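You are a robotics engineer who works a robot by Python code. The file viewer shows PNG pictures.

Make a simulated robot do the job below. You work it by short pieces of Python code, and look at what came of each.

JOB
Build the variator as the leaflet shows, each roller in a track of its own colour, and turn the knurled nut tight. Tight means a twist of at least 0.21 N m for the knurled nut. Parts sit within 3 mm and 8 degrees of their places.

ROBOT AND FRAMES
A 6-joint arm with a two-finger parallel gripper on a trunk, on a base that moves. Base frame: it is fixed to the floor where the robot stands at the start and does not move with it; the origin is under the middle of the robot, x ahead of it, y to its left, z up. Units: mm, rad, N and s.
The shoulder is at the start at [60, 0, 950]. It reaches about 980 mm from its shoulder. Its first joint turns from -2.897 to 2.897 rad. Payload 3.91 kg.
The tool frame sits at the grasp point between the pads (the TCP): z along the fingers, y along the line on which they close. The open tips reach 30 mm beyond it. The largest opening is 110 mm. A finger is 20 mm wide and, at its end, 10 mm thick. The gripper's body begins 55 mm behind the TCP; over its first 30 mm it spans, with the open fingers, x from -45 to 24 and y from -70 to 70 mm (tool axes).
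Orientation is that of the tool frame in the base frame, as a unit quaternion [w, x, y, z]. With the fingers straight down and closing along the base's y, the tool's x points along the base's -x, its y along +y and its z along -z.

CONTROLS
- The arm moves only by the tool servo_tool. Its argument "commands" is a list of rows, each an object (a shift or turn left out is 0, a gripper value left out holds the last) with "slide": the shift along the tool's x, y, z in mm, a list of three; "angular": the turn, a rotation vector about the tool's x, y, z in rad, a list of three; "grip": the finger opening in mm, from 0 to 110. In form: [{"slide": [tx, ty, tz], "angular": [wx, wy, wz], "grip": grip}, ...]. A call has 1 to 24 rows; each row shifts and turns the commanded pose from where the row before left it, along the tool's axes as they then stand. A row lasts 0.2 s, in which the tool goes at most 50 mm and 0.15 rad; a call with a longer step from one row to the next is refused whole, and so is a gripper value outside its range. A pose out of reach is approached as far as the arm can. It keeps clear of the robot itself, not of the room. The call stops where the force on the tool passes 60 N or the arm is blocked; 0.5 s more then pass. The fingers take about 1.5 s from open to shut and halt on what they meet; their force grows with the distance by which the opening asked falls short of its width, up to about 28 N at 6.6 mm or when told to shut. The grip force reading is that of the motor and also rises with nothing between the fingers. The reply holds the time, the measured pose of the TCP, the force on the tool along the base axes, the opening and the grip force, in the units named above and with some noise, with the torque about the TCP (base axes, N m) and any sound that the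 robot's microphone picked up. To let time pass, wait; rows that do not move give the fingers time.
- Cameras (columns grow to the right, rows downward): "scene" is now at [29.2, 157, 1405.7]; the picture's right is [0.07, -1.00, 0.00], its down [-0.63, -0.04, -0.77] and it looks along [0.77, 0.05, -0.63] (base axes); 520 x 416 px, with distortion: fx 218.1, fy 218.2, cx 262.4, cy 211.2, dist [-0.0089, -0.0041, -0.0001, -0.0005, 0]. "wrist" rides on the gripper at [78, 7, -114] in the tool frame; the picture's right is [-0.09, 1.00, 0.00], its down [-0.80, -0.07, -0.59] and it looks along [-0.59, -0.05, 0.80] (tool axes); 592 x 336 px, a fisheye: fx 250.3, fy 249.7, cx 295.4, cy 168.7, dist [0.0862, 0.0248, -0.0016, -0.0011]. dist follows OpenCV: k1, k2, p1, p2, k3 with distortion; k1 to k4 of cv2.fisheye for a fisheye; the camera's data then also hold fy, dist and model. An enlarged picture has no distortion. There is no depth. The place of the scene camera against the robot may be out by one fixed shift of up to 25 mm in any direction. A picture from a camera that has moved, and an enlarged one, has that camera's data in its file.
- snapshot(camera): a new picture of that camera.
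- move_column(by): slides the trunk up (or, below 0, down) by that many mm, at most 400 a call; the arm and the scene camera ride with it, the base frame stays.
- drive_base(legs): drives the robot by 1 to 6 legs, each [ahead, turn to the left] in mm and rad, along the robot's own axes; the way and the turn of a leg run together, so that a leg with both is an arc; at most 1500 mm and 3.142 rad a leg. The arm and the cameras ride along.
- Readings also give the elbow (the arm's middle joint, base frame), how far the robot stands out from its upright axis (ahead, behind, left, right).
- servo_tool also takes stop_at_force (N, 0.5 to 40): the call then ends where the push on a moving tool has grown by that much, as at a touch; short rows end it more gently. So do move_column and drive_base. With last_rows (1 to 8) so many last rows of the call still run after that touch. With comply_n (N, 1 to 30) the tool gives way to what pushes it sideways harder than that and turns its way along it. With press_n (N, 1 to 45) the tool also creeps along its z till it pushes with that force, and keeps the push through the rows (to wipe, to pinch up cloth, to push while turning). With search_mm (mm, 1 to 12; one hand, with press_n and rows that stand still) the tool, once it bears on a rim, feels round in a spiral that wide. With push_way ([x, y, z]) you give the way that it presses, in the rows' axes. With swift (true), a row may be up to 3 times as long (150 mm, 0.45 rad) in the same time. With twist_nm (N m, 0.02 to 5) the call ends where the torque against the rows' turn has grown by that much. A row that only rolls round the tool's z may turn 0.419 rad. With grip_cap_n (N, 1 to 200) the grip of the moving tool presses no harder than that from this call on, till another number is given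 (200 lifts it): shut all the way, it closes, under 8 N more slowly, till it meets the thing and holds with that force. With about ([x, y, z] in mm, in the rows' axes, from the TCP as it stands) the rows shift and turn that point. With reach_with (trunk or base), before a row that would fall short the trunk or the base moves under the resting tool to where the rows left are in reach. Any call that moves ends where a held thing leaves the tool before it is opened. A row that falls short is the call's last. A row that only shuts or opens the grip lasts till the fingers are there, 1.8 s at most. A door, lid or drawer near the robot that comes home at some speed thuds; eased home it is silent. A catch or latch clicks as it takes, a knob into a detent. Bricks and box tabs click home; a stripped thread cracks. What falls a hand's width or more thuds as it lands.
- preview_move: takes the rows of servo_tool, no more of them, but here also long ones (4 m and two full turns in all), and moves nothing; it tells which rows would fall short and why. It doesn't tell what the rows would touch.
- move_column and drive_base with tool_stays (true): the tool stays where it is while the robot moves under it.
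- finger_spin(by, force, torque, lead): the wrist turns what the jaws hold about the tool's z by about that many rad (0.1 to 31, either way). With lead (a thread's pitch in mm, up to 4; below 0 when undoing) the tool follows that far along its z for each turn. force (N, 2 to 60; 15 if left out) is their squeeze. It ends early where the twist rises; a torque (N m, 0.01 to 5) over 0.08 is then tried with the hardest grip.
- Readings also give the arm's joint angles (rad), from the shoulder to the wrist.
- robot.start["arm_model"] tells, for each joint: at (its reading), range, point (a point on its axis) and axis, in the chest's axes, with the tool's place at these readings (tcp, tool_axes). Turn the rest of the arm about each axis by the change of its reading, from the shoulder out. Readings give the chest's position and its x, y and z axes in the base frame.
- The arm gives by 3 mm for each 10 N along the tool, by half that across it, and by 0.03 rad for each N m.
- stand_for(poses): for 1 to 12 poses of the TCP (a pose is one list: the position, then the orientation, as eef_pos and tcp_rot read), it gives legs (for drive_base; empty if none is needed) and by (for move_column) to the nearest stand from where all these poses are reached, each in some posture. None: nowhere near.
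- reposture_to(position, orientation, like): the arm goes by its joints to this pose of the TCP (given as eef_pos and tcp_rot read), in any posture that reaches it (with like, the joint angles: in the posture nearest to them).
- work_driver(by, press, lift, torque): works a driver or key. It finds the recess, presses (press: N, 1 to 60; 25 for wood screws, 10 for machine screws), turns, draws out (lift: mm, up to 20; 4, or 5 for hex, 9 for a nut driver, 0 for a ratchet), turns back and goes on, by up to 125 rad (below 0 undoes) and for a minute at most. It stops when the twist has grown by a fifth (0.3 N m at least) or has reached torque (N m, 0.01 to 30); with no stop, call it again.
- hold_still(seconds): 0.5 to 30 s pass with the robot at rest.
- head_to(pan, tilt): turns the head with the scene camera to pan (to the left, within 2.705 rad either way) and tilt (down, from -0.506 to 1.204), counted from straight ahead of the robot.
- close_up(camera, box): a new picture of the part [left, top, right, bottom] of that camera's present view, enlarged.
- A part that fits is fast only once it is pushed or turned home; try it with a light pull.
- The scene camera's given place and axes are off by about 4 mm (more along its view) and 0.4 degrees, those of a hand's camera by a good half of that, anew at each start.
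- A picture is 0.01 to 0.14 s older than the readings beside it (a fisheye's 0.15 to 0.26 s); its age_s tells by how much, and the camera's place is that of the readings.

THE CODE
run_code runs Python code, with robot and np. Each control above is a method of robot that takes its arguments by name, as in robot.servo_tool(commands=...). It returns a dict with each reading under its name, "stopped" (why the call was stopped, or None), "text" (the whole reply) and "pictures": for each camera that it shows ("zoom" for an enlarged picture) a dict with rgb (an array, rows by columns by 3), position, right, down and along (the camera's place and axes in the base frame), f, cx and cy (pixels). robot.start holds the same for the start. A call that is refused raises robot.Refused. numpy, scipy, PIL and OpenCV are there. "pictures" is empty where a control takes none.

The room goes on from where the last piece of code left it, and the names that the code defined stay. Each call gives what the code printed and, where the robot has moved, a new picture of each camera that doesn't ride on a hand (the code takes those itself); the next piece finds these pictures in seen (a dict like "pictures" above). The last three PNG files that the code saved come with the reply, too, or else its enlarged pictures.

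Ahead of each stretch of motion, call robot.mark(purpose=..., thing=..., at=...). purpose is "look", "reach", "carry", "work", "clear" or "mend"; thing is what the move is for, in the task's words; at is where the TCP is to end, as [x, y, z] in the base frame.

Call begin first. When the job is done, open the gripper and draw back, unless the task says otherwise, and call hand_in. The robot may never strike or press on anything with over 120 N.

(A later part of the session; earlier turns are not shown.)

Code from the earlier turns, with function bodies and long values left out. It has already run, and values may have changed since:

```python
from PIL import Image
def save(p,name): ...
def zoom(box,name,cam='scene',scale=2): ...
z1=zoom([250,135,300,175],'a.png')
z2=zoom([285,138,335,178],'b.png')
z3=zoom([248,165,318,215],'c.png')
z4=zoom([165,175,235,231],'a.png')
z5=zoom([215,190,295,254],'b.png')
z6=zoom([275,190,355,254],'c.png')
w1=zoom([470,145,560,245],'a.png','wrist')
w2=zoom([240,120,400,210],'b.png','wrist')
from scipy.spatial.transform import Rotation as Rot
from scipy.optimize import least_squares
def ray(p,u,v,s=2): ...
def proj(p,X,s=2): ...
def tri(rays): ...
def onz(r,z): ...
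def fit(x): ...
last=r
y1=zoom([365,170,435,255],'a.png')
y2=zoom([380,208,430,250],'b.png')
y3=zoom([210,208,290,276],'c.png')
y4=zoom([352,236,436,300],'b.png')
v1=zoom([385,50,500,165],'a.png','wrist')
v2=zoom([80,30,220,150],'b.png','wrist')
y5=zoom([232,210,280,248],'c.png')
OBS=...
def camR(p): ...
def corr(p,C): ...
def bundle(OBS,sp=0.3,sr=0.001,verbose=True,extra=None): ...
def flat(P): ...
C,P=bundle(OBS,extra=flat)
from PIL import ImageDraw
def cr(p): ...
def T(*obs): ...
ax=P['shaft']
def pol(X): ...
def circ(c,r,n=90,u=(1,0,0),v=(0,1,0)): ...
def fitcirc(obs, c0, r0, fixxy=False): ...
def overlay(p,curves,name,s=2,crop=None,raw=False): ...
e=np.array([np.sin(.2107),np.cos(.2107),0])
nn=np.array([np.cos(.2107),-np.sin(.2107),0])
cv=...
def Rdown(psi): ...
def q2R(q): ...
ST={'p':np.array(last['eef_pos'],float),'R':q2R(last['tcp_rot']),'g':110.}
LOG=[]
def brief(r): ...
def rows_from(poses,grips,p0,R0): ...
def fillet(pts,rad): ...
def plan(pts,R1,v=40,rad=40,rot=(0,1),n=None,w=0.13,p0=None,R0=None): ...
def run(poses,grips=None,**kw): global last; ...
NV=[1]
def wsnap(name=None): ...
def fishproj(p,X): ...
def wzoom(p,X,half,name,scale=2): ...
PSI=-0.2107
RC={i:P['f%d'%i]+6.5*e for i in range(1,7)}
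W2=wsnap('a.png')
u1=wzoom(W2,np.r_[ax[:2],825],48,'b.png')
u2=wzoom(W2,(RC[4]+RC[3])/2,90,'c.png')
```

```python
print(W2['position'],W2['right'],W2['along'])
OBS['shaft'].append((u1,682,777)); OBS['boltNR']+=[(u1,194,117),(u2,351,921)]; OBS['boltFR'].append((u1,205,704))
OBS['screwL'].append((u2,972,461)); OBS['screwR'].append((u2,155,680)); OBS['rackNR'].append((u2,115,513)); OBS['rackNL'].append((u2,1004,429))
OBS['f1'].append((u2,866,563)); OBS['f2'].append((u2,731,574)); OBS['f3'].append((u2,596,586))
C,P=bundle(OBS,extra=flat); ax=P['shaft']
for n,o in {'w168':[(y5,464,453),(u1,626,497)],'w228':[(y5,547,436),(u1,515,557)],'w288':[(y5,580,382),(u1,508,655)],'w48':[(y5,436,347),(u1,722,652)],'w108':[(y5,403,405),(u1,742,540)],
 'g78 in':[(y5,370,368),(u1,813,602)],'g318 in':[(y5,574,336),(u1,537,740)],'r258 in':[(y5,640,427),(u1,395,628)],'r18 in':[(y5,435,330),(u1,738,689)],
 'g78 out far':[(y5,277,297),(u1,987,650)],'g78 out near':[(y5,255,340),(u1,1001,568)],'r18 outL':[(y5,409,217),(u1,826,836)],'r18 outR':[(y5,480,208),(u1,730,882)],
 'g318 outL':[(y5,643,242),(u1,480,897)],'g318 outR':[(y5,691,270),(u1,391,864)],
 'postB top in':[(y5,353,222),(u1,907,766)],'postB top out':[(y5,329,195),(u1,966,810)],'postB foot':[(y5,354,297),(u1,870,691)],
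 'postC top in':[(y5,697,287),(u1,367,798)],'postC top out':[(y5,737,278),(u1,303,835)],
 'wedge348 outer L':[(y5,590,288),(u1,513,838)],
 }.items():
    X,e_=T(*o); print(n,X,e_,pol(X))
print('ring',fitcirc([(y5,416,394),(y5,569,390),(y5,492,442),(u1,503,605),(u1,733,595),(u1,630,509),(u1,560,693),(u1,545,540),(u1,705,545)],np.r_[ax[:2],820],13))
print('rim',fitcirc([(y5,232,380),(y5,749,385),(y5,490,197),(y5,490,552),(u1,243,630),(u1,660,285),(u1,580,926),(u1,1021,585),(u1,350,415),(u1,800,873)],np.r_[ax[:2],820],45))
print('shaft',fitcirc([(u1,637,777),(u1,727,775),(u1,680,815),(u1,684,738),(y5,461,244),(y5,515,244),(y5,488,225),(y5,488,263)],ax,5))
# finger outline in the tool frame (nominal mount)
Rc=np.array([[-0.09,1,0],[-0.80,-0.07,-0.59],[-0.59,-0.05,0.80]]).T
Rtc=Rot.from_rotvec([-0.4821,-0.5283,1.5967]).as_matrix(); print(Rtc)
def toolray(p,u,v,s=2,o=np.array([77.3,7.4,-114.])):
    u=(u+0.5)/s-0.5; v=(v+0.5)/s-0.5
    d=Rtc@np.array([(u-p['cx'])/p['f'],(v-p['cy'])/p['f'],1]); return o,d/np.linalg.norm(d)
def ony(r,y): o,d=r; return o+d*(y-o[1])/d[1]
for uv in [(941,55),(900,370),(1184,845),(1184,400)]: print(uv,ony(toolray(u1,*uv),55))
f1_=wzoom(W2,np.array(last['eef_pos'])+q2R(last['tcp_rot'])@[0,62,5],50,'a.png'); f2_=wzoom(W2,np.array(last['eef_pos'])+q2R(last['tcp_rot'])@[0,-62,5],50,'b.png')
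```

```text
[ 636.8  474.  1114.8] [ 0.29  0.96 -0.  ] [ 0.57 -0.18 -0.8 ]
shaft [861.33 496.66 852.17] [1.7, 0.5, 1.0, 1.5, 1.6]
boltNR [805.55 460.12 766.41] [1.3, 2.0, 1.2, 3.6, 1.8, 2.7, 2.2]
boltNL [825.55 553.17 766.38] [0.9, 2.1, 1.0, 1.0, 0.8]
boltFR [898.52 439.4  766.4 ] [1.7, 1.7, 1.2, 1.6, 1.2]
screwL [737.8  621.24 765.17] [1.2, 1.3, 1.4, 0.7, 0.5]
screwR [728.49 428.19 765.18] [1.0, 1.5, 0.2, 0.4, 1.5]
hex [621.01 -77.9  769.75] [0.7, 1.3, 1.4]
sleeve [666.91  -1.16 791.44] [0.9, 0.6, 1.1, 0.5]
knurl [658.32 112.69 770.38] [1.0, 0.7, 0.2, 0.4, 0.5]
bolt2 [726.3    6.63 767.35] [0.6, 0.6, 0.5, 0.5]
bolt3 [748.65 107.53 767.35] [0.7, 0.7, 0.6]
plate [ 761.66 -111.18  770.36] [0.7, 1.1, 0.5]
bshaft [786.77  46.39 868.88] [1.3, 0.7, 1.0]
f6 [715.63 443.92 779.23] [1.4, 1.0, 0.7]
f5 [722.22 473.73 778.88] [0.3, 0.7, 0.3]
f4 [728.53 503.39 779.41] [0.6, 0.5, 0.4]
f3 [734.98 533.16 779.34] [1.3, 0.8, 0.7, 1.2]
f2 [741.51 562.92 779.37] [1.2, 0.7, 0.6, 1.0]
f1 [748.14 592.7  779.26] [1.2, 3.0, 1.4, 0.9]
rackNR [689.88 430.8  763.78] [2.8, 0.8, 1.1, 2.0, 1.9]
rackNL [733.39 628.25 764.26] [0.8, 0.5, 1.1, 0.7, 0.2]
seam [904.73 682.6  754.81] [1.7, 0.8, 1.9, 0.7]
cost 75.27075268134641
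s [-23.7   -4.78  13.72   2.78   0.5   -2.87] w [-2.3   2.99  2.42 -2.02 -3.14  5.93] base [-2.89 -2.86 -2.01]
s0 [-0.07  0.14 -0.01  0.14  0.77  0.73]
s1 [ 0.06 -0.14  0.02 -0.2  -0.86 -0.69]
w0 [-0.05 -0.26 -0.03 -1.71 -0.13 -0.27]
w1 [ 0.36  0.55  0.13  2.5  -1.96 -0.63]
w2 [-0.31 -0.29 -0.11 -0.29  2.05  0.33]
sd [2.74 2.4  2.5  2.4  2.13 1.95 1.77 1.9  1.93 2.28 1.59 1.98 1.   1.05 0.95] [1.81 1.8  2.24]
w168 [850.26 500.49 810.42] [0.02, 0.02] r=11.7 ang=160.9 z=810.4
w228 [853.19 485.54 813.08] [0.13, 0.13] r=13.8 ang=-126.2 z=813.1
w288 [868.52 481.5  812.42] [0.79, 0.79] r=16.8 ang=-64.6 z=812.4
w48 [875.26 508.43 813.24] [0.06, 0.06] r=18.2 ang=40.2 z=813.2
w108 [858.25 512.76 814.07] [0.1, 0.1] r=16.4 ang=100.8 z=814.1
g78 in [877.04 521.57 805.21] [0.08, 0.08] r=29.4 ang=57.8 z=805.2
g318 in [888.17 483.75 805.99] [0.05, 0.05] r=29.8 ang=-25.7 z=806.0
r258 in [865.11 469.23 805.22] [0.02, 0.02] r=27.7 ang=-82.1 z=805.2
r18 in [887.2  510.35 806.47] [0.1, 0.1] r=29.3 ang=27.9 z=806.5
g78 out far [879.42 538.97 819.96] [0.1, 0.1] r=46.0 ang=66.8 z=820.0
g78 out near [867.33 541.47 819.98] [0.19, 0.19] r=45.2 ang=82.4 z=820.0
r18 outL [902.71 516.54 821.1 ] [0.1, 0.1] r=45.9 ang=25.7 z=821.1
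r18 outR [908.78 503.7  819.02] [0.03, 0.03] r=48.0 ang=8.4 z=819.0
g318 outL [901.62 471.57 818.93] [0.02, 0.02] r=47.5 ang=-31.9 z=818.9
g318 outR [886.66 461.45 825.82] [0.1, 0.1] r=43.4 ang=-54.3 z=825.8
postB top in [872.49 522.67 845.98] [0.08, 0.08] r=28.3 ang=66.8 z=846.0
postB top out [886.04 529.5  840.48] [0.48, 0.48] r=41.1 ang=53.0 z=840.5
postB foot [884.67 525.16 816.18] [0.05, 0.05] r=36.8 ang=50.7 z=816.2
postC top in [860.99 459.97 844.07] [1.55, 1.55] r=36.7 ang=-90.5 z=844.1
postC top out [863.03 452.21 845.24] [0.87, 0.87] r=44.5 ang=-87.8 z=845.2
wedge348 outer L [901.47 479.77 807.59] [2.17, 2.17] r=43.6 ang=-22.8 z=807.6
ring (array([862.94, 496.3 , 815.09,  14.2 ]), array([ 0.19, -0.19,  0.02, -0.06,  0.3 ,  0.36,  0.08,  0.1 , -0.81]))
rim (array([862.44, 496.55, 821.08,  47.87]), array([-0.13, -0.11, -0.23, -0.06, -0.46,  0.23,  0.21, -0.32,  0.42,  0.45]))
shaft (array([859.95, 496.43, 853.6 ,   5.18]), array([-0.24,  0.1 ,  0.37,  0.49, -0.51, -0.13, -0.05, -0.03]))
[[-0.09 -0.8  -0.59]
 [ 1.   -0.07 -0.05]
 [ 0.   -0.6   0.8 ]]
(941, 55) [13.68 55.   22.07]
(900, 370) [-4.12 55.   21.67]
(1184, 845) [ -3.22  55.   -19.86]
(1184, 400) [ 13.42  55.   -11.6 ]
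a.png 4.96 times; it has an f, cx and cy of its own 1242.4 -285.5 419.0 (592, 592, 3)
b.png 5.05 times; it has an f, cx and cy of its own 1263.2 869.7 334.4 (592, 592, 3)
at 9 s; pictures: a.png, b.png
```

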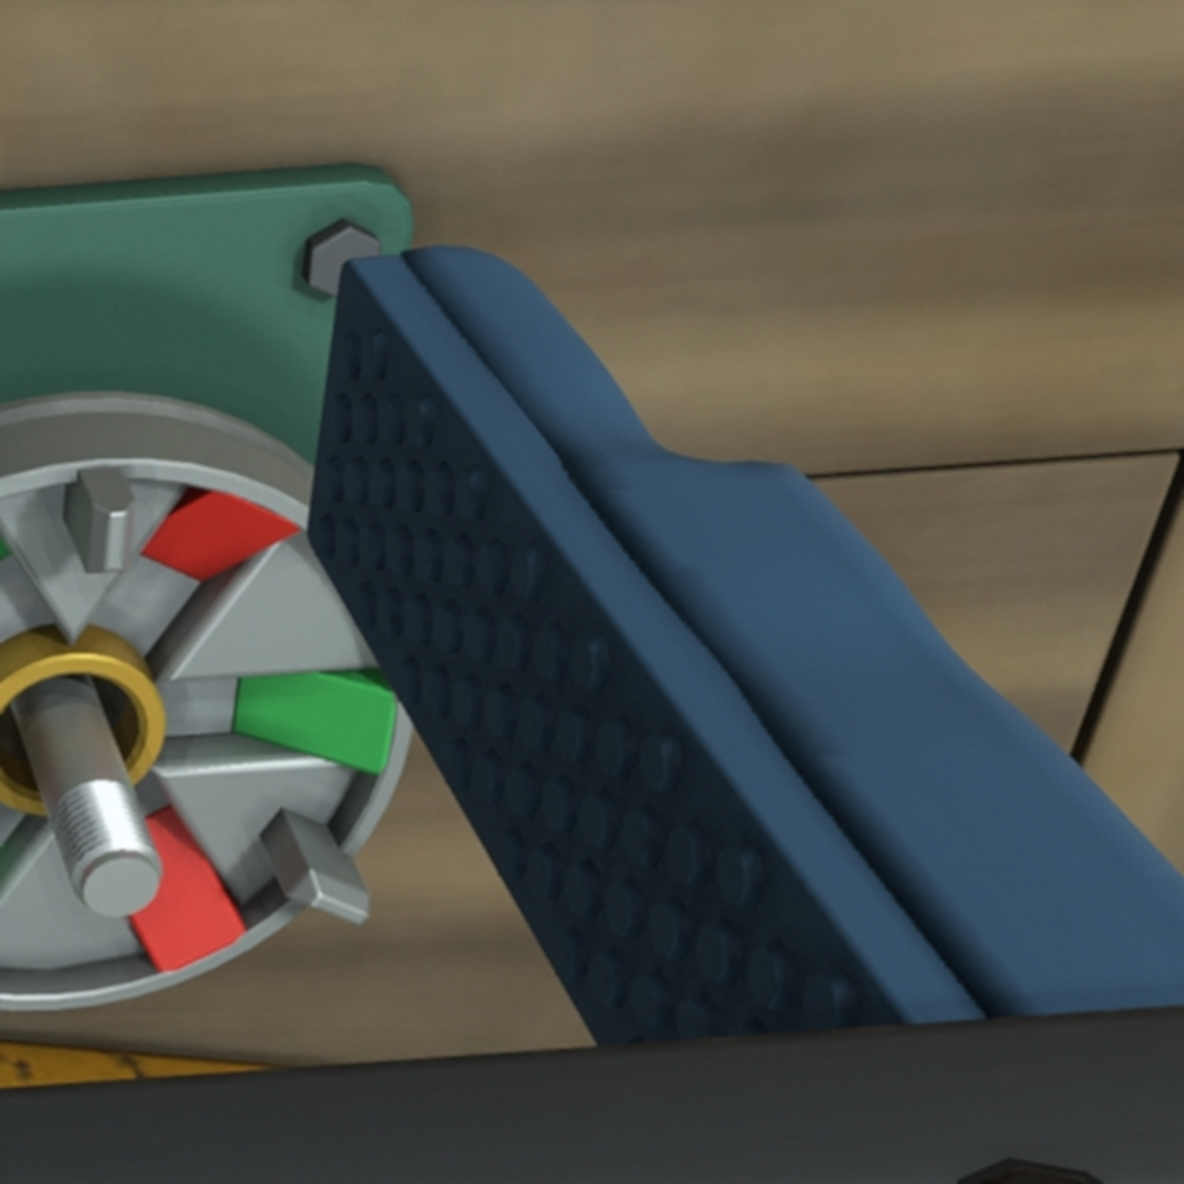

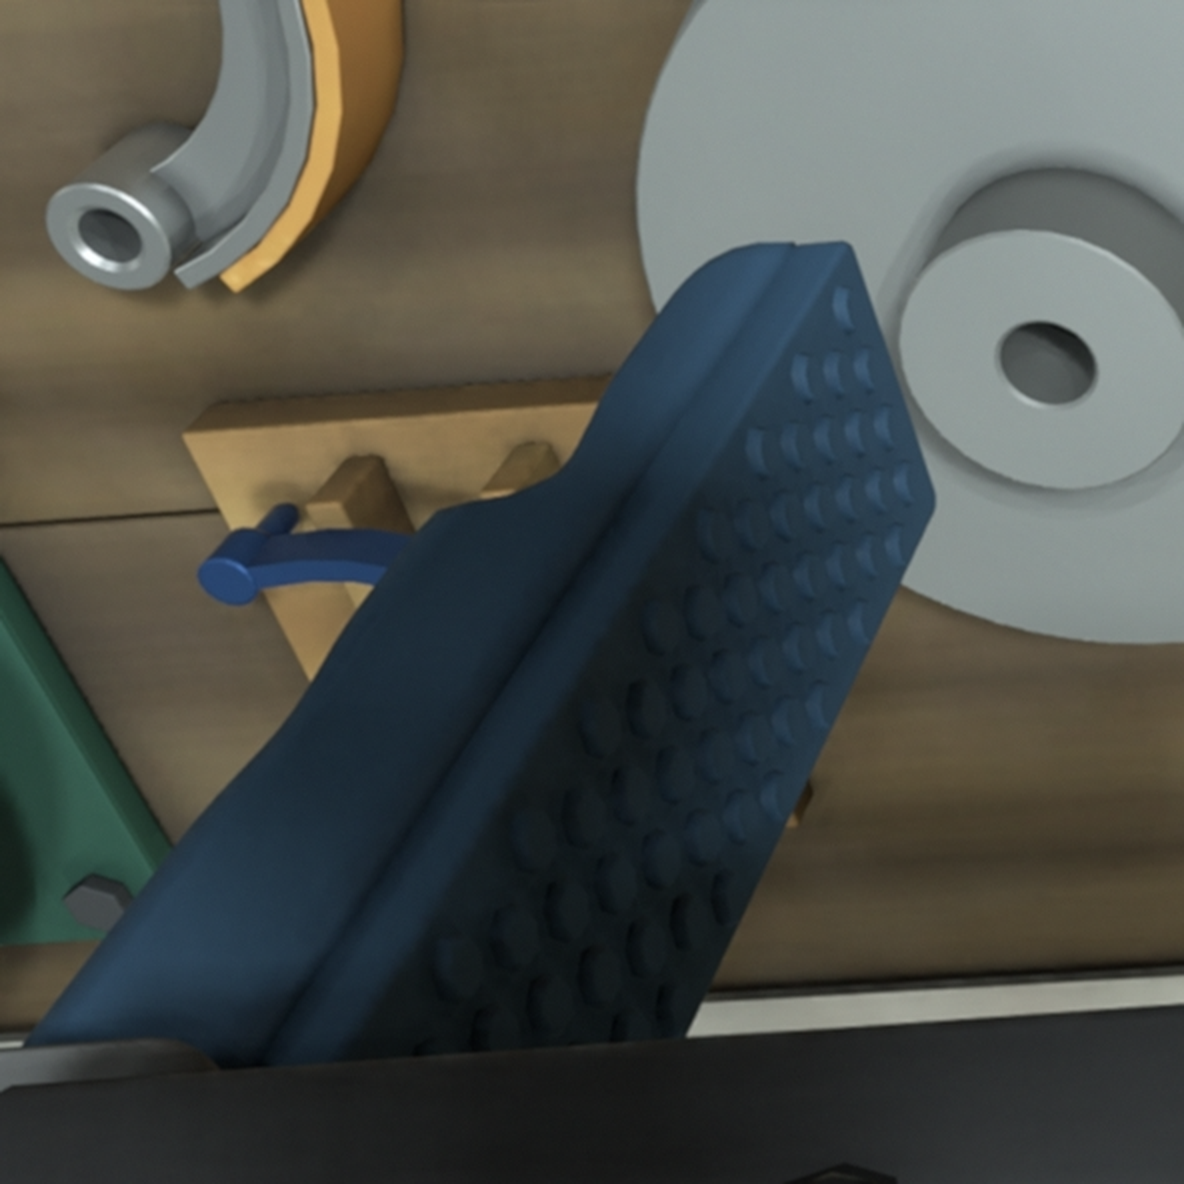

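```python
def camray(p,u,v,s=2):
    u=(u+0.5)/s-0.5; v=(v+0.5)/s-0.5
    d=np.array([(u-p['cx'])/p['f'],(v-p['cy'])/p['f'],1]); return d/np.linalg.norm(d)
FC=[(f1_,347,261,(1,1)),(f1_,307,535,(-1,1)),(f2_,849,242,(1,-1)),(f2_,937,499,(-1,-1))]
FE=[(f1_,900,1020,(1,1)),(f1_,598,1045,(-1,1)),(f2_,345,1048,(1,-1)),(f2_,688,1036,(-1,-1))]
def ff(x,show=False,wfix=None):
    o=x[:3];R=Rtc@Rot.from_rotvec(x[3:6]*1e-3).as_matrix();w=x[6]; res=[]
    for p,u,v,(sx,sy) in FC:
        X=R.T@(np.array([sx*w,sy*55,30])-o); d=camray(p,u,v); res+=list((X[:2]/X[2]-d[:2]/d[2])*2500/2)
    for p,u,v,(sx,sy) in FE:
        d=R@camray(p,u,v); X=ony((o,d),sy*55); res.append((X[0]-sx*w)/0.5)
        if show: print(X)
    return np.r_[res,x[3:6]/4]
s=least_squares(ff,np.r_[77,7,-114,0,0,0,10.]); print(s.x,s.fun); ff(s.x,True)
import inspect
def bundle(OBS,sp=0.3,sr=0.001,verbose=True,extra=None,sb=(15,15,20),wprior=None):
    names=list(OBS); ids=sorted({o[0]['id'] for v in OBS.values() for o in v})
    X0=np.array([P[n] if n in P else tri([ray(cr(a[0]),*a[1:]) for a in OBS[n]])[0] for n in names])
    def unpack(x):
        C={'s':x[0:6]*[1,1,1,1e-3,1e-3,1e-3],'w':x[6:12]*[1,1,1,1e-3,1e-3,1e-3],'base':x[12:15]*[1,1,1e-3]}
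        for i,k in enumerate(ids): C[k]=x[15+6*i:21+6*i]*[1,1,1,1e-3,1e-3,1e-3]
        return C,x[15+6*len(ids):].reshape(-1,3)
    def f(x,show=False):
        C,X=unpack(x); res=[]; cache={}
        for n,P_ in zip(names,X):
            rr=[]
            for o in OBS[n]:
                p,u,v=o[:3]
                if id(p) not in cache: cache[id(p)]=corr(p,C)
                e=proj(cache[id(p)],P_,*o[3:])[0]-[u,v]; res+=list(e/1.2); rr.append(round(float(np.linalg.norm(e)),1))
            if show: print(n,P_,rr)
        res+=list(x[0:3]/15)+list(x[3:6]/6)+list(x[6:9]/3)+list(x[9:12]/4)+list(x[12:15]/sb)
        for i,k in enumerate(ids): res+=list(x[15+6*i:18+6*i]/sp)+list(x[18+6*i:21+6*i]/(sr*1e3))
        if extra: res+=list(extra(dict(zip(names,X))))
        if wprior: res+=list(wprior(x[6:12]))
        return np.array(res)
    s=least_squares(f,np.r_[np.zeros(15+6*len(ids)),X0.ravel()],method='lm')
    if verbose:
        f(s.x,True); print('cost',s.cost); print('s',s.x[:6],'w',s.x[6:12],'base',s.x[12:15])
        for i,k in enumerate(ids): print(k,s.x[15+6*i:21+6*i])
        cov=np.linalg.inv(s.jac.T@s.jac); print('sd',np.sqrt(np.diag(cov))[:15], np.sqrt(np.diag(cov))[15+6*len(ids):][:3])
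    C,X=unpack(s.x); return C,dict(zip(names,X))
C,P=bundle(OBS,extra=flat,sp=0.8,sr=0.002)
print(np.linalg.norm(P['f1']-P['f6'])/5,np.linalg.norm(P['boltNR']-P['boltNL']),np.linalg.norm(P['boltNR']-P['boltFR']))
```

```text
[  75.26    5.85 -110.18   -0.05   -1.22    5.25    9.44] [-0.8   0.09  0.84  0.41  0.24 -0.62 -0.35  0.1   0.31 -0.39  0.86 -0.55 -0.01 -0.3   1.31]
[  9.6   55.   -39.69]
[ -9.64  55.   -19.31]
[  9.87 -55.   -39.56]
[ -9.71 -55.   -19.29]
shaft [860.59 500.05 849.59] [1.5, 0.4, 1.2, 1.1, 1.3]
boltNR [804.57 463.33 763.02] [1.3, 1.8, 1.2, 3.8, 1.8, 2.6, 2.3]
boltNL [824.58 557.09 763.  ] [0.9, 2.0, 1.0, 1.0, 0.8]
boltFR [898.1  442.68 763.02] [1.2, 1.6, 1.1, 1.4, 0.5]
screwL [736.09 625.57 761.8 ] [1.3, 1.3, 1.1, 0.5, 0.5]
screwR [727.06 431.04 761.81] [0.9, 1.4, 0.2, 0.2, 1.4]
hex [619.95 -79.45 765.59] [0.6, 1.2, 1.4]
sleeve [666.15  -1.88 787.5 ] [0.8, 0.5, 1.0, 0.4]
knurl [657.19 113.01 766.45] [1.0, 0.7, 0.2, 0.3, 0.6]
bolt2 [726.05   6.07 763.17] [0.6, 0.9, 0.7, 0.4]
bolt3 [748.37 107.9  763.17] [0.5, 0.5, 0.3]
plate [ 762.   -112.79  765.97] [0.5, 0.7, 0.3]
bshaft [787.11  46.23 865.43] [1.5, 0.4, 1.1]
f6 [714.13 446.95 775.9 ] [1.5, 1.3, 0.8]
f5 [720.76 477.05 775.46] [0.3, 0.6, 0.3]
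f4 [727.04 506.92 776.04] [0.6, 0.5, 0.4]
f3 [733.39 536.75 776.14] [1.1, 0.7, 0.7, 0.8]
f2 [739.92 566.76 776.16] [1.0, 0.6, 0.5, 0.8]
f1 [746.59 596.85 775.94] [1.0, 3.2, 1.4, 1.0]
rackNR [688.18 433.6  760.41] [2.4, 0.5, 1.0, 1.6, 1.4]
rackNL [731.63 632.62 760.9 ] [0.8, 0.5, 0.9, 0.4, 0.3]
seam [903.96 687.45 751.47] [1.5, 1.1, 1.6, 0.4]
cost 53.500487201066896
s [-27.98  -3.16  15.77   1.85  -1.32  -3.67] w [-1.02  1.38  1.75 -0.76 -1.02  4.05] base [-5.25 -4.67 -3.48]
s0 [-0.11  0.49  0.17 -0.38  0.52  1.1 ]
s1 [ 0.03 -0.5  -0.13  0.18 -0.74 -0.73]
w0 [ 0.09 -0.5   0.16 -2.45 -1.58 -0.06]
w1 [ 0.45  0.75  0.07  1.84 -2.11 -1.41]
w2 [-0.46 -0.24 -0.28  1.7   3.2   0.49]
sd [4.63 3.49 3.73 2.89 3.05 2.65 2.71 2.91 2.9  2.75 2.31 2.73 2.19 2.52 1.93] [2.93 2.99 3.63]
30.674619682676923 95.87231618190896 95.78514605252896
at 9 s; pictures: none, as the robot has not moved
```

```python
ps=plan([[713,452,848]],Rdown(PSI),v=32)
run(ps,[20]*len(ps))
W3=wsnap('a.png'); print(W3['position'])
t1=wzoom(W3,[715,460,790],62,'b.png'); t2=wzoom(W3,[732,540,780],100,'c.png')
```

```text
{'time_s': 10.9, 'stopped': None, 'eef_pos': [710.2, 452.2, 849.3], 'tcp_rot': [-0.001, 0.105, 0.995, -0.001], 'ft_force': [0.6, -0.6, 0.2], 'moment': [0.0, 0.02, 0.03], 'finger_gap': 19.6, 'gripper_force': 0.1}
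  >> ["joints allow a turn about the tool's z of: [2.269, -3.491]"]
  rows 7 meas-cmd [-2.8  0.2  1.3] [-1.78  2.2   0.42]
w3 cam in tool [  77.12    5.11 -114.67] [-0.4844, -0.524, 1.5941]
[636.1 473.5 964.1]
b.png 4.43 times; it has an f, cx and cy of its own 1109.9 234.0 549.8 (592, 592, 3)
c.png 2.13 times; it has an f, cx and cy of its own 534.1 -25.1 485.2 (592, 592, 3)
at 11 s; pictures: scene, a.png, b.png, c.png
```

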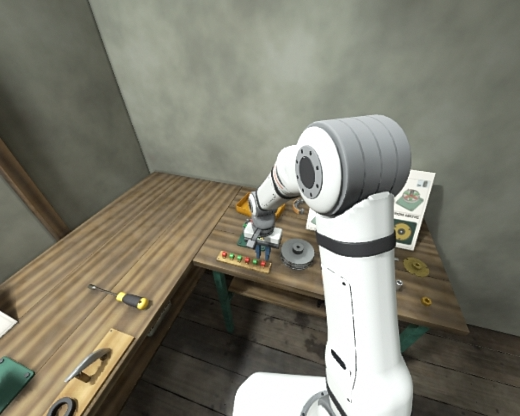

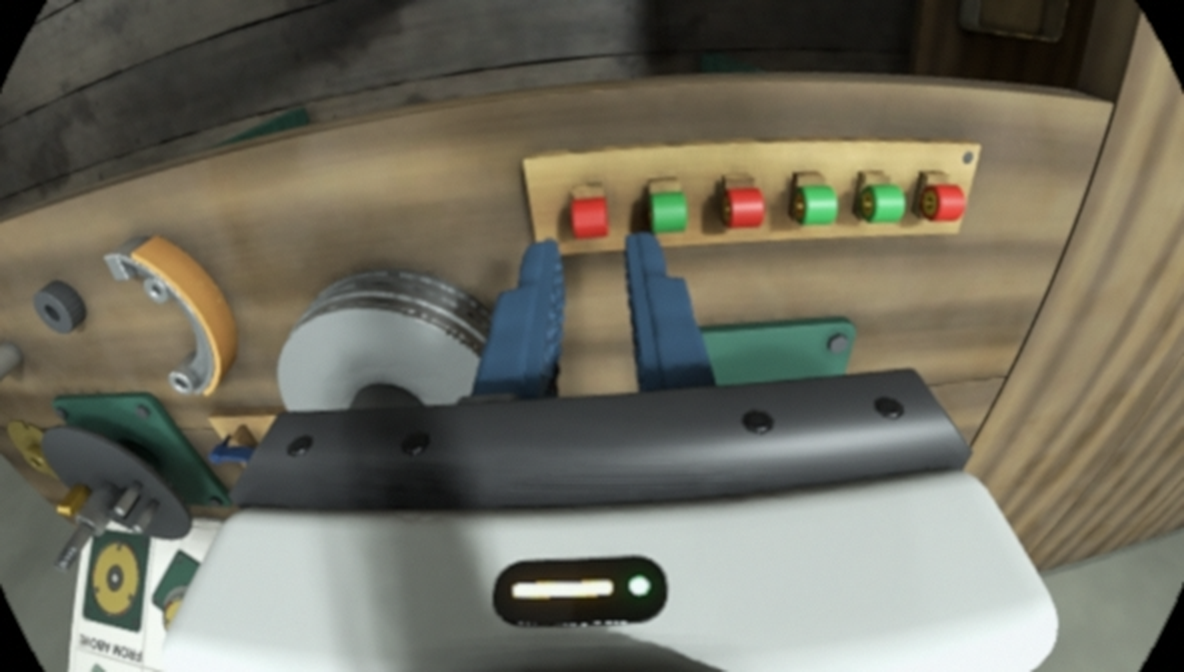

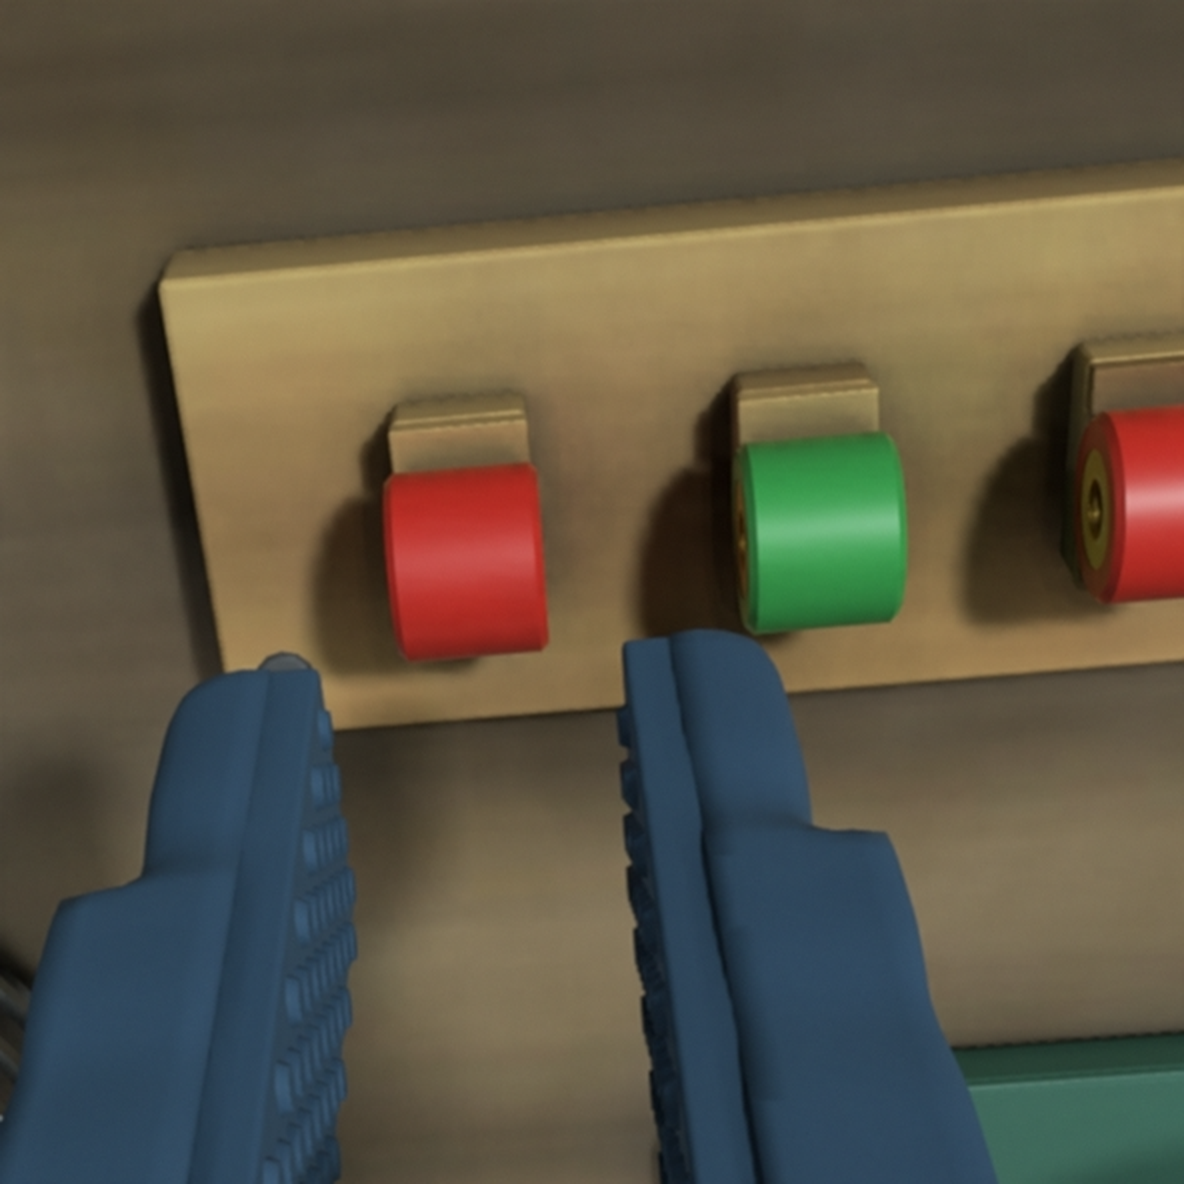

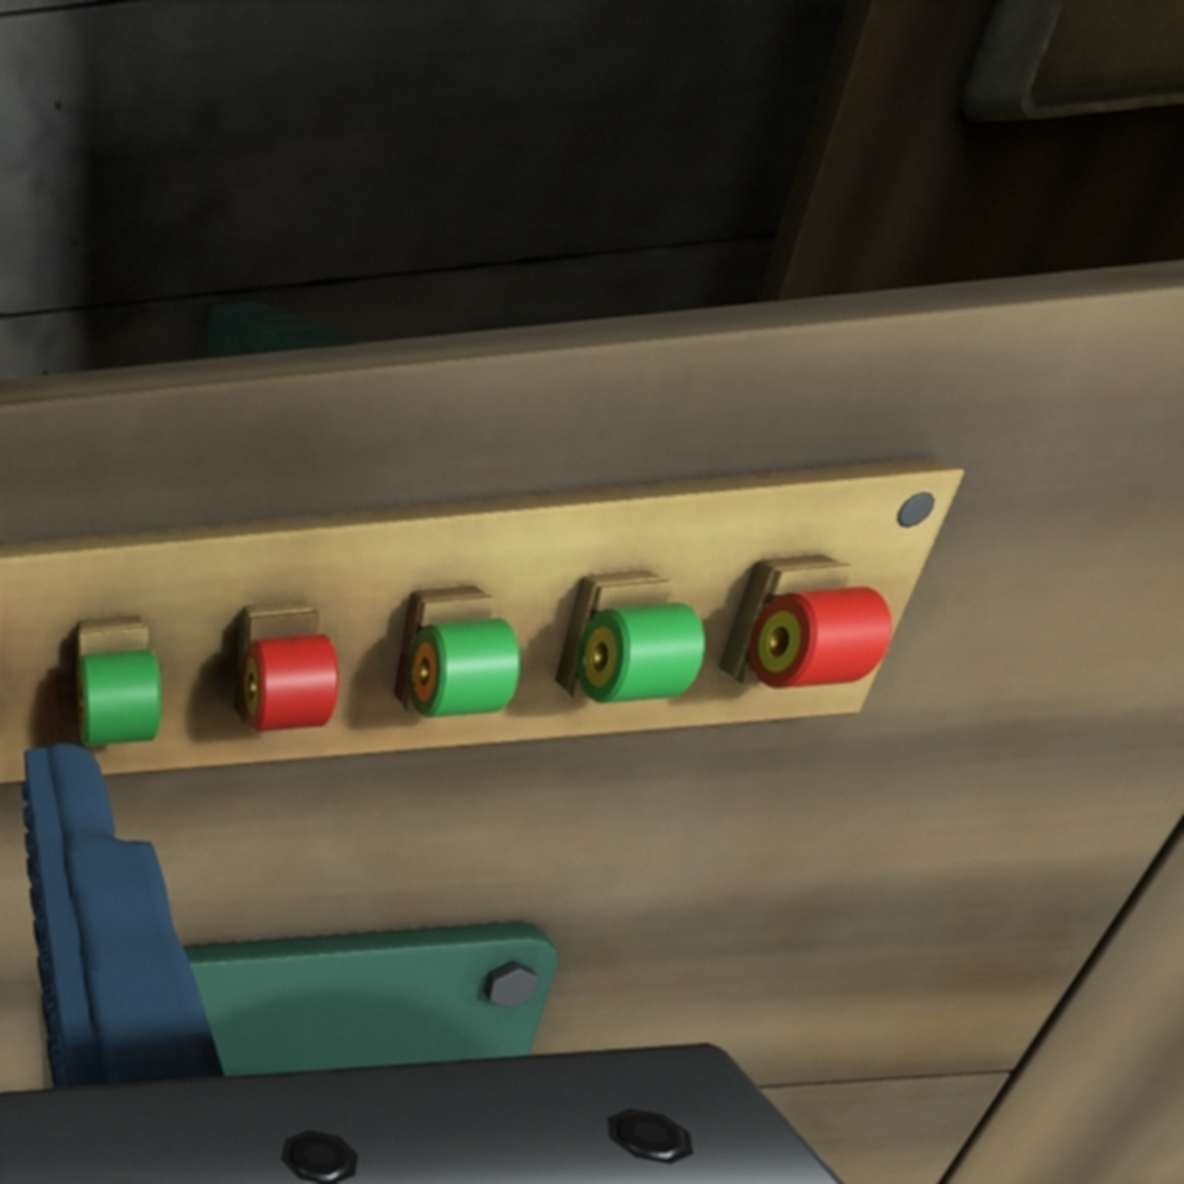

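```python
FC2=[(f1_,347,261,(1,1),109.9),(f1_,307,535,(-1,1),109.9),(f2_,849,242,(1,-1),109.9),(f2_,937,499,(-1,-1),109.9),(t1,624,643,(1,1),19.8),(t1,318,668,(1,-1),19.8)]
def fres(o,R,w,dl):
    res=[]
    for p,u,v,(sx,sy),g in FC2:
        X=R.T@(np.array([sx*w,sy*(g/2+dl),30])-o); d=camray(p,u,v); res+=list((X[:2]/X[2]-d[:2]/d[2])*2500/3)
    for p,u,v,(sx,sy) in FE:
        X=ony((o,R@camray(p,u,v)),sy*(55+dl)); res.append((X[0]-sx*w)/0.5)
    return res
s=least_squares(lambda x:np.r_[fres(x[:3],Rtc@Rot.from_rotvec(x[3:6]*1e-3).as_matrix(),x[6],x[7]),x[3:6]/4],np.r_[77,7,-114,0,0,0,10.,0]); print(s.x,s.fun)
OBS['screwL'].append((t2,916,509)); OBS['rackNL'].append((t2,963,469)); OBS['boltNL'].append((t2,512,985)); OBS['seam']+=[(t2,1013,1071),(u2,1160,997)]
OBS['f1'].append((t2,778,640));OBS['f2'].append((t2,598,656));OBS['f3'].append((t2,424,672));OBS['f4']+=[(t2,251,688),(t1,1094,511)];OBS['rackNR'].append((t1,161,285))
C,P=bundle(OBS,extra=flat,sp=0.8,sr=0.002)
print(np.linalg.norm(P['f1']-P['f6'])/5,np.linalg.norm(P['boltNR']-P['boltNL']),np.linalg.norm(P['boltNR']-P['boltFR']))
```

```text
[  76.25    5.93 -111.97   -0.12   -1.13    4.81    9.58    0.75] [-0.56  0.19  0.48  0.55  0.16 -0.56 -0.21  0.07  0.04 -0.37  0.1   0.18  0.28 -0.38  0.7  -0.7  -0.03 -0.28  1.2 ]
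shaft [855.91 497.76 852.73] [1.8, 0.5, 0.9, 1.5, 1.6]
boltNR [800.56 461.16 767.43] [1.2, 1.7, 1.1, 3.9, 1.9, 2.6, 2.3]
boltNL [819.89 553.64 767.4 ] [0.7, 1.9, 1.1, 1.2, 1.0, 1.4]
boltFR [892.84 440.95 767.43] [1.3, 1.5, 1.1, 1.4, 0.4]
screwL [732.5  621.06 766.3 ] [1.0, 1.6, 1.1, 0.1, 0.7, 0.8]
screwR [724.16 429.13 766.31] [1.0, 1.5, 0.2, 0.1, 1.4]
hex [619.52 -75.01 770.97] [0.7, 1.2, 1.5]
sleeve [664.99   1.67 792.41] [0.7, 0.4, 1.0, 0.4]
knurl [655.89 115.03 771.44] [1.1, 0.8, 0.3, 0.4, 0.6]
bolt2 [724.08   9.62 768.3 ] [0.6, 0.8, 0.6, 0.5]
bolt3 [745.8  110.25 768.29] [0.6, 0.5, 0.3]
plate [ 759.82 -107.64  771.23] [0.6, 0.9, 0.5]
bshaft [784.38  49.56 869.14] [1.5, 0.5, 1.1]
f6 [711.38 444.86 780.17] [1.3, 1.1, 0.6]
f5 [717.78 474.5  779.84] [0.3, 0.6, 0.3]
f4 [723.84 503.94 780.4 ] [0.5, 0.4, 0.6, 0.5, 0.4]
f3 [730.12 533.49 780.38] [1.2, 0.7, 0.7, 1.0, 0.1]
f2 [736.36 562.91 780.46] [0.7, 0.9, 0.6, 1.6, 1.5]
f1 [742.85 592.66 780.2 ] [0.8, 3.2, 1.6, 1.1, 1.1]
rackNR [685.84 431.48 765.14] [2.2, 0.4, 1.5, 2.3, 1.6, 1.1]
rackNL [728.11 628.05 765.35] [0.8, 0.7, 0.9, 0.1, 0.3, 0.9]
seam [897.77 682.07 756.16] [2.1, 0.8, 1.7, 0.2, 0.9, 1.1]
cost 72.11164847519714
s [-23.47  -4.34  12.49   0.83  -1.12  -5.57] w [-0.65  1.15  1.52  0.07 -2.28  2.89] base [-1.9  -2.45 -1.78]
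s0 [-0.12  0.53  0.31 -0.19  0.23  0.56]
s1 [ 0.05 -0.54 -0.27 -0.2  -0.35 -0.08]
w0 [ 0.12 -0.54  0.23 -1.89 -1.69  0.55]
w1 [ 0.29  0.73 -0.24  2.08 -1.74  0.72]
w2 [-1.3  -2.06 -0.02 -0.49  4.4   2.32]
w3 [ 0.96  1.88 -0.01  1.01 -0.95 -4.55]
sd [3.81 3.37 3.45 2.73 2.92 2.61 2.65 2.81 2.85 2.56 2.22 2.62 1.76 1.97 1.86] [2.66 2.7  3.19]
30.22391446398778 94.476609647887 94.46244213419843
at 11 s; pictures: none, as the robot has not moved
```

```python
OC=np.array([76.25,5.93,-111.97]); RTC=Rtc@Rot.from_rotvec(np.array([-0.12,-1.13,4.81])*1e-3).as_matrix()
def flat2(P):
    d=lambda a,b:np.linalg.norm(P[a]-P[b])
    return flat(P)+[(d('f1','f6')-150)/.4,(d('boltNR','boltNL')-94)/.15,(d('boltNR','boltFR')-94)/.15,(d('rackNR','rackNL')-200)/.4]
OBS.update({'w228':[(y5,547,436),(u1,515,557)],'w48':[(y5,436,347),(u1,722,652)],'w108':[(y5,403,405),(u1,742,540)],
 'g78in':[(y5,370,368),(u1,813,602)],'g318in':[(y5,574,336),(u1,537,740)],'r258in':[(y5,640,427),(u1,395,628)]})
C,P=bundle(OBS,extra=flat2,sp=1.2,sr=0.004); ax=P['shaft']
def toolpose(p):
    q=cr(p); R=camR(q)@RTC.T; return q['position']-R@OC,R
e=P['f1']-P['f6']; e[2]=0; e/=np.linalg.norm(e); nn=np.array([e[1],-e[0],0]); print('psi',np.arctan2(-e[0],e[1]), np.arctan2(*(-(P['boltNL']-P['boltNR'])[:1]),(P['boltNL']-P['boltNR'])[1]))
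for W in (W2,W3):
    tp,tR=toolpose(W); print(tp,Rot.from_matrix(tR@Rdown(PSI).T).as_rotvec()*1e3, 'roller6 in tool',tR.T@(P['f6']+6.5*e-tp))
def cyl(c,axis,r=8,L=13,ch=0.0):
    axis=np.array(axis,float); u=np.cross(axis,[0,0,1.]); u/=np.linalg.norm(u); v=np.cross(u,axis)
    return [circ(c-axis*(L/2-ch),r,u=u,v=v),circ(c+axis*(L/2-ch),r,u=u,v=v),circ(c-axis*L/2,r-ch,u=u,v=v),circ(c+axis*L/2,r-ch,u=u,v=v)]
cv=[]
for i in range(1,7): cv+=cyl(P['f%d'%i]+6.5*e,e,ch=0.7)
overlay(t1,cv,'a.png',3,(450,500,1776,1100)); overlay(t2,cv,'b.png',3,(50,800,1450,1200))
```

```text
shaft [855.03 497.91 854.31] [1.5, 0.4, 1.1, 0.9, 1.1]
boltNR [800.12 461.59 769.28] [1.2, 1.5, 1.1, 3.8, 1.9, 2.7, 2.4]
boltNL [819.36 553.61 769.25] [0.7, 1.9, 1.2, 1.3, 0.8, 1.3]
boltFR [891.93 441.55 769.27] [1.2, 1.6, 1.0, 1.3, 0.3]
screwL [732.41 620.65 768.08] [1.0, 1.8, 1.2, 0.1, 0.6, 0.7]
screwR [724.18 429.71 768.1 ] [1.1, 1.4, 0.1, 0.2, 1.4]
hex [620.43 -72.06 772.37] [0.6, 1.1, 1.5]
sleeve [665.62   4.35 793.83] [0.7, 0.4, 1.0, 0.3]
knurl [656.46 117.21 773.04] [1.2, 0.8, 0.3, 0.4, 0.7]
bolt2 [724.46  12.27 769.85] [0.5, 1.1, 0.7, 0.4]
bolt3 [746.   112.43 769.85] [0.6, 0.5, 0.2]
plate [ 760.15 -104.51  772.64] [0.3, 0.6, 0.4]
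bshaft [784.34  52.08 870.28] [1.6, 0.4, 1.2]
f6 [711.5  445.44 781.88] [1.3, 1.3, 0.8]
f5 [717.83 474.89 781.52] [0.3, 0.6, 0.2]
f4 [723.86 504.21 782.05] [0.4, 0.5, 0.7, 0.5, 0.4]
f3 [730.08 533.54 782.09] [1.1, 0.7, 0.7, 0.5, 0.3]
f2 [736.26 562.81 782.18] [0.6, 0.8, 0.6, 1.4, 1.3]
f1 [742.71 592.39 781.91] [0.8, 3.3, 1.6, 1.2, 0.9]
rackNR [686.05 432.07 766.87] [1.9, 0.4, 1.2, 2.1, 1.0, 0.8]
rackNL [728.07 627.63 767.09] [0.9, 0.7, 0.9, 0.1, 0.3, 0.8]
seam [896.84 681.41 758.05] [1.7, 1.0, 1.7, 0.3, 1.0, 0.7]
w228 [847.11 486.97 815.44] [0.8, 0.5]
w48 [868.59 509.59 815.77] [0.7, 0.4]
w108 [851.98 513.88 816.41] [0.4, 0.3]
g78in [870.16 522.62 807.93] [0.4, 0.3]
g318in [881.17 485.32 808.83] [0.4, 0.3]
r258in [858.8  470.87 807.81] [0.1, 0.1]
cost 60.54399334106727
s [-21.07  -4.34  10.91   0.92  -1.36  -5.22] w [-0.03  1.49  1.71 -0.24 -1.62  2.11] base [-1.05  0.19 -2.8 ]
s0 [-0.15  0.56  0.47 -1.19  0.12  1.24]
s1 [ 0.01 -0.58 -0.4  -0.19 -0.62  0.7 ]
w0 [ 0.14 -0.56 -0.11 -2.49 -2.5   0.69]
w1 [ 0.37  1.48 -0.71  2.04 -2.11  0.26]
w2 [-1.03 -2.86  0.08  1.05  5.8   2.17]
w3 [ 0.66  1.97  0.66  0.24 -1.57 -5.82]
sd [3.15 3.53 3.39 3.22 3.55 3.27 2.76 2.8  2.86 2.64 2.61 2.9  1.97 2.01 3.23] [2.89 2.85 3.15]
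psi -0.20926386159827473 -0.20607001127768218
[ 711.04  448.6  1002.35] [-5.29  2.74  6.5 ] roller6 in tool [ -1.47   4.76 220.45]
[712.04 453.05 852.21] [-0.31  1.38  0.44] roller6 in tool [-1.14 -1.02 70.33]
at 11 s; pictures: a.png, b.png
```

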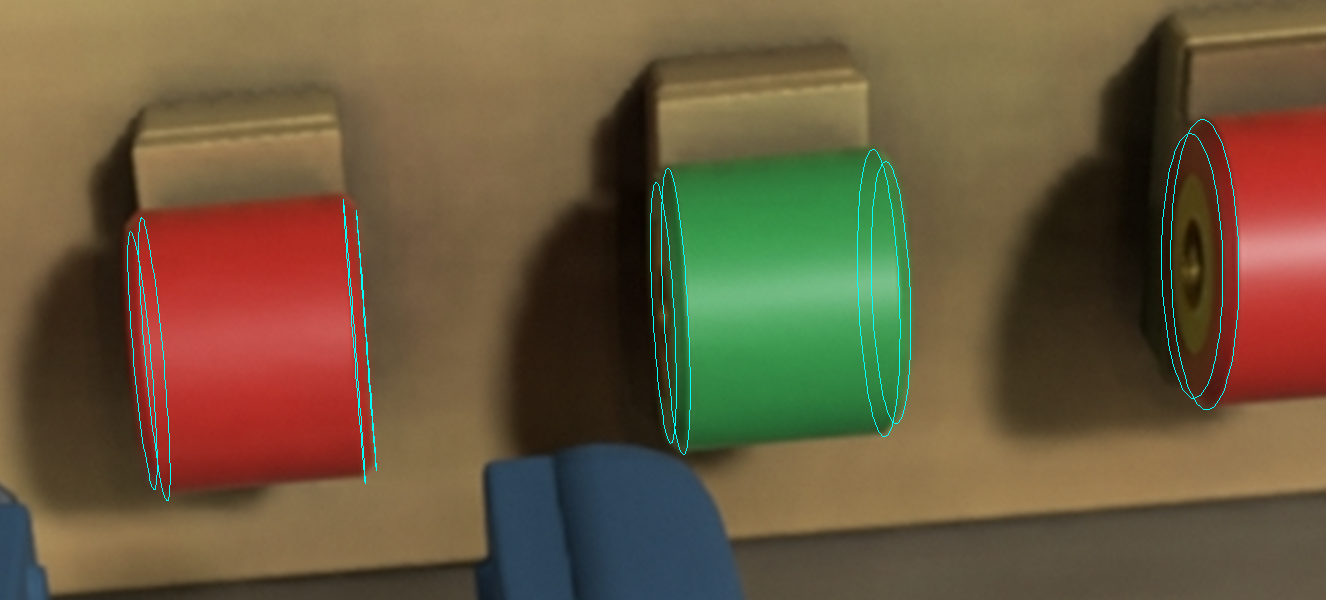

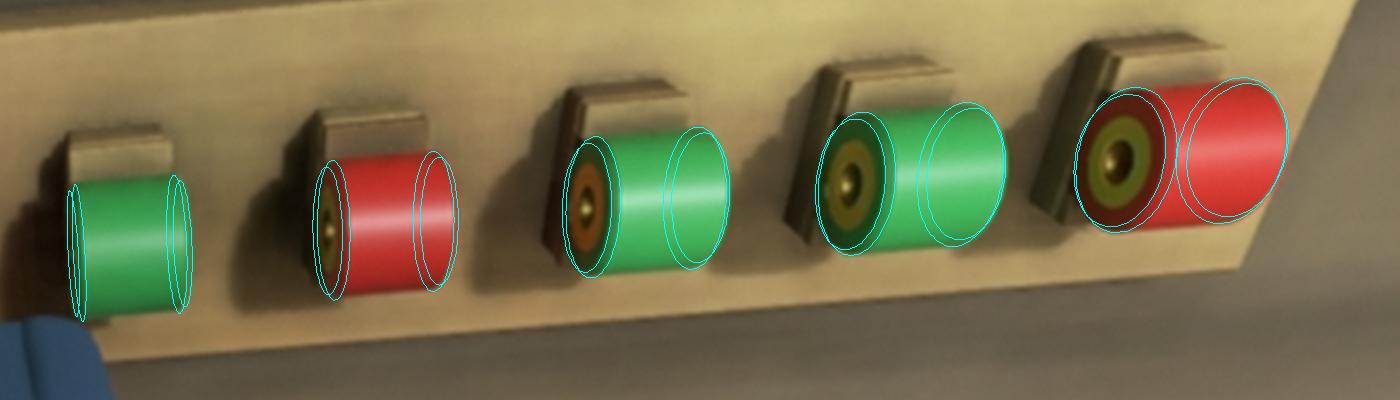

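```python
def vp(x,ang,s,t,z):
    a=np.radians(ang+x['th']); return np.array([x['cx']+s*np.cos(a)-t*np.sin(a),x['cy']+s*np.sin(a)+t*np.cos(a),z])
V0=dict(cx=855.5,cy=497.9,th=0.,s1=28.,w=7.3,zf=808.,s2=44.5,w2=7.,zr=822.,rw=15.5,zw=816.,zs=854.5,rp0=37.,rp1=46.,zp=840.,zpf=819.,rr=14.,zring=817.5,rrim=47.,zrim=823.5)
def pts_model(x):
    L=[]
    for p,a,sg,u,v in [(u1,78,-1,813,602),(u1,318,1,537,740),(u1,318,-1,472,714),(u1,258,1,395,628),(u1,18,1,738,689),(u1,138,-1,775,424),(u1,198,1,460,446),(y5,78,-1,370,368),(y5,318,1,574,336),(y5,258,1,640,427),(y5,18,1,435,330)]:
        L.append((p,vp(x,a,x['s1'],sg*x['w'],x['zf']),u,v))
    for p,a,sg,u,v in [(u1,78,-1,987,650),(u1,78,1,1001,568),(u1,18,1,826,836),(u1,18,-1,730,882),(u1,318,1,480,897),(u1,318,-1,391,864),(y5,78,-1,277,297),(y5,78,1,255,340),(y5,18,1,409,217),(y5,18,-1,480,208),(y5,318,1,643,242),(y5,318,-1,691,270)]:
        L.append((p,vp(x,a,x['s2'],sg*x['w2'],x['zr']),u,v))
    for p,a,u,v in [(u1,168,626,497),(u1,228,515,557),(u1,288,508,655),(u1,48,722,652),(u1,108,742,540),(y5,228,547,436),(y5,288,580,382),(y5,48,436,347),(y5,108,403,405),(y5,168,464,453)]:
        L.append((p,vp(x,a,x['rw'],0,x['zw']),u,v))
    for p,u,v in OBS['shaft']: L.append((p,vp(x,0,0,0,x['zs']),u,v))
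    for p,a,k,u,v in [(u1,48,0,905,767),(u1,48,1,964,812),(u1,288,0,367,803),(u1,288,1,306,838),(u1,168,1,678,347),(u1,168,0,673,412),(y5,48,0,353,221),(y5,48,1,328,194),(y5,288,0,696,285),(y5,288,1,738,276)]:
        L.append((p,vp(x,a,x['rp1' if k else 'rp0'],0,x['zp']),u,v))
    return L
keys=list(V0)
RING=[(y5,416,394),(y5,569,390),(u1,503,605),(u1,733,595),(u1,630,509),(u1,560,693),(u1,545,540),(u1,705,545)]
RIM=[(y5,232,380),(y5,749,385),(y5,490,197),(y5,490,552),(u1,243,630),(u1,660,285),(u1,580,926),(u1,1021,585),(u1,350,415),(u1,800,873)]
def fm(xx):
    x=dict(zip(keys,xx)); res=[]
    for p,X,u,v in pts_model(x): res+=list((proj(cr(p),X)[0]-[u,v])/2)
    for obs,rk,zk in ((RING,'rr','zring'),(RIM,'rrim','zrim')):
        for p,u,v in obs: res.append((np.hypot(*(onz(ray(cr(p),u,v),x[zk])[:2]-[x['cx'],x['cy']]))-x[rk])/0.3)
    return np.r_[res,(xx-np.array(list(V0.values())))/30]
s=least_squares(fm,np.array(list(V0.values())),loss='soft_l1'); V=dict(zip(keys,s.x)); print({k:round(v,2) for k,v in V.items()}); print(np.round(s.fun[:-20],1))
def vcurves(x):
    cv=[circ([x['cx'],x['cy'],x['zring']],x['rr']),circ([x['cx'],x['cy'],x['zrim']],x['rrim']),circ([x['cx'],x['cy'],x['zs']],4.5)]
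    for a in range(18,360,60):
        cv.append(np.array([vp(x,a,x['s1'],x['w'],x['zf']),vp(x,a,x['s1'],-x['w'],x['zf']),vp(x,a,x['s2'],-x['w2'],x['zr']),vp(x,a,x['s2'],x['w2'],x['zr']),vp(x,a,x['s1'],x['w'],x['zf'])]))
        cv.append(np.array([vp(x,a,36,x['rw']/2,x['zw']),vp(x,a+30,x['rw'],0,x['zw']),vp(x,a+60,36,-x['rw']/2,x['zw'])]))
    for a in (48,168,288):
        for t in (-2,2): cv.append(np.array([vp(x,a,x['rp0'],t,x['zw']),vp(x,a,x['rp0'],t,x['zp']),vp(x,a,x['rp1'],t,x['zp']),vp(x,a,x['rp1'],t,x['zrim'])]))
    return cv
overlay(u1,vcurves(V),'a.png',3,(300,280,1600,1420)); overlay(y5,vcurves(V),'b.png',4,(420,340,1560,1300))
```

```text
{'cx': np.float64(855.96), 'cy': np.float64(497.91), 'th': np.float64(-0.3), 's1': np.float64(26.34), 'w': np.float64(6.31), 'zf': np.float64(810.53), 's2': np.float64(43.89), 'w2': np.float64(6.56), 'zr': np.float64(823.51), 'rw': np.float64(15.65), 'zw': np.float64(817.36), 'zs': np.float64(853.63), 'rp0': np.float64(37.62), 'rp1': np.float64(46.1), 'zp': np.float64(834.78), 'zpf': np.float64(819.0), 'rr': np.float64(14.08), 'zring': np.float64(818.3), 'rrim': np.float64(47.17), 'zrim': np.float64(823.56)}
[  0.2  -1.5  -1.7   0.  -10.3  -3.7  -0.4  -0.9   1.8  -0.4  -1.3   1.    1.4   0.5  -0.4  -0.6   0.6  -0.5  -0.5  -1.   -1.7  -0.7  -0.8   0.3   0.1  -3.5
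  -0.4   0.8   0.5   0.1  -0.4   0.1   0.9  -0.2   0.5  -0.7  -1.1   0.9   1.   -0.1  -0.5  -0.7  -0.1  -0.8  -0.2   2.4   0.1  -1.4  -2.6  -0.5  -2.1   2.6
   0.2  -2.9  -4.    0.6   0.9  -0.4  -2.5  -1.8  -0.2   0.8   2.3  -0.3   0.   -2.2   0.1   0.7  -1.7  -0.1   0.7   0.1  -0.1  -0.2  -0.3   1.8  -0.2  12.2
  -1.5   1.4   0.6  10.6   1.1   8.3   0.2  -2.2  -0.4  -1.2   1.3  -0.4  -0.9   2.1  -2.    2.7  -0.4   3.7  -0.7   0.4   0.7  -0.6   0.1   0.8   0.3  -4.3
  -0.2   0.2  -0.6  -0.1  -1.1   0.1   0.6  -1.1   1.2   1.1]
at 11 s; pictures: a.png, b.png
```

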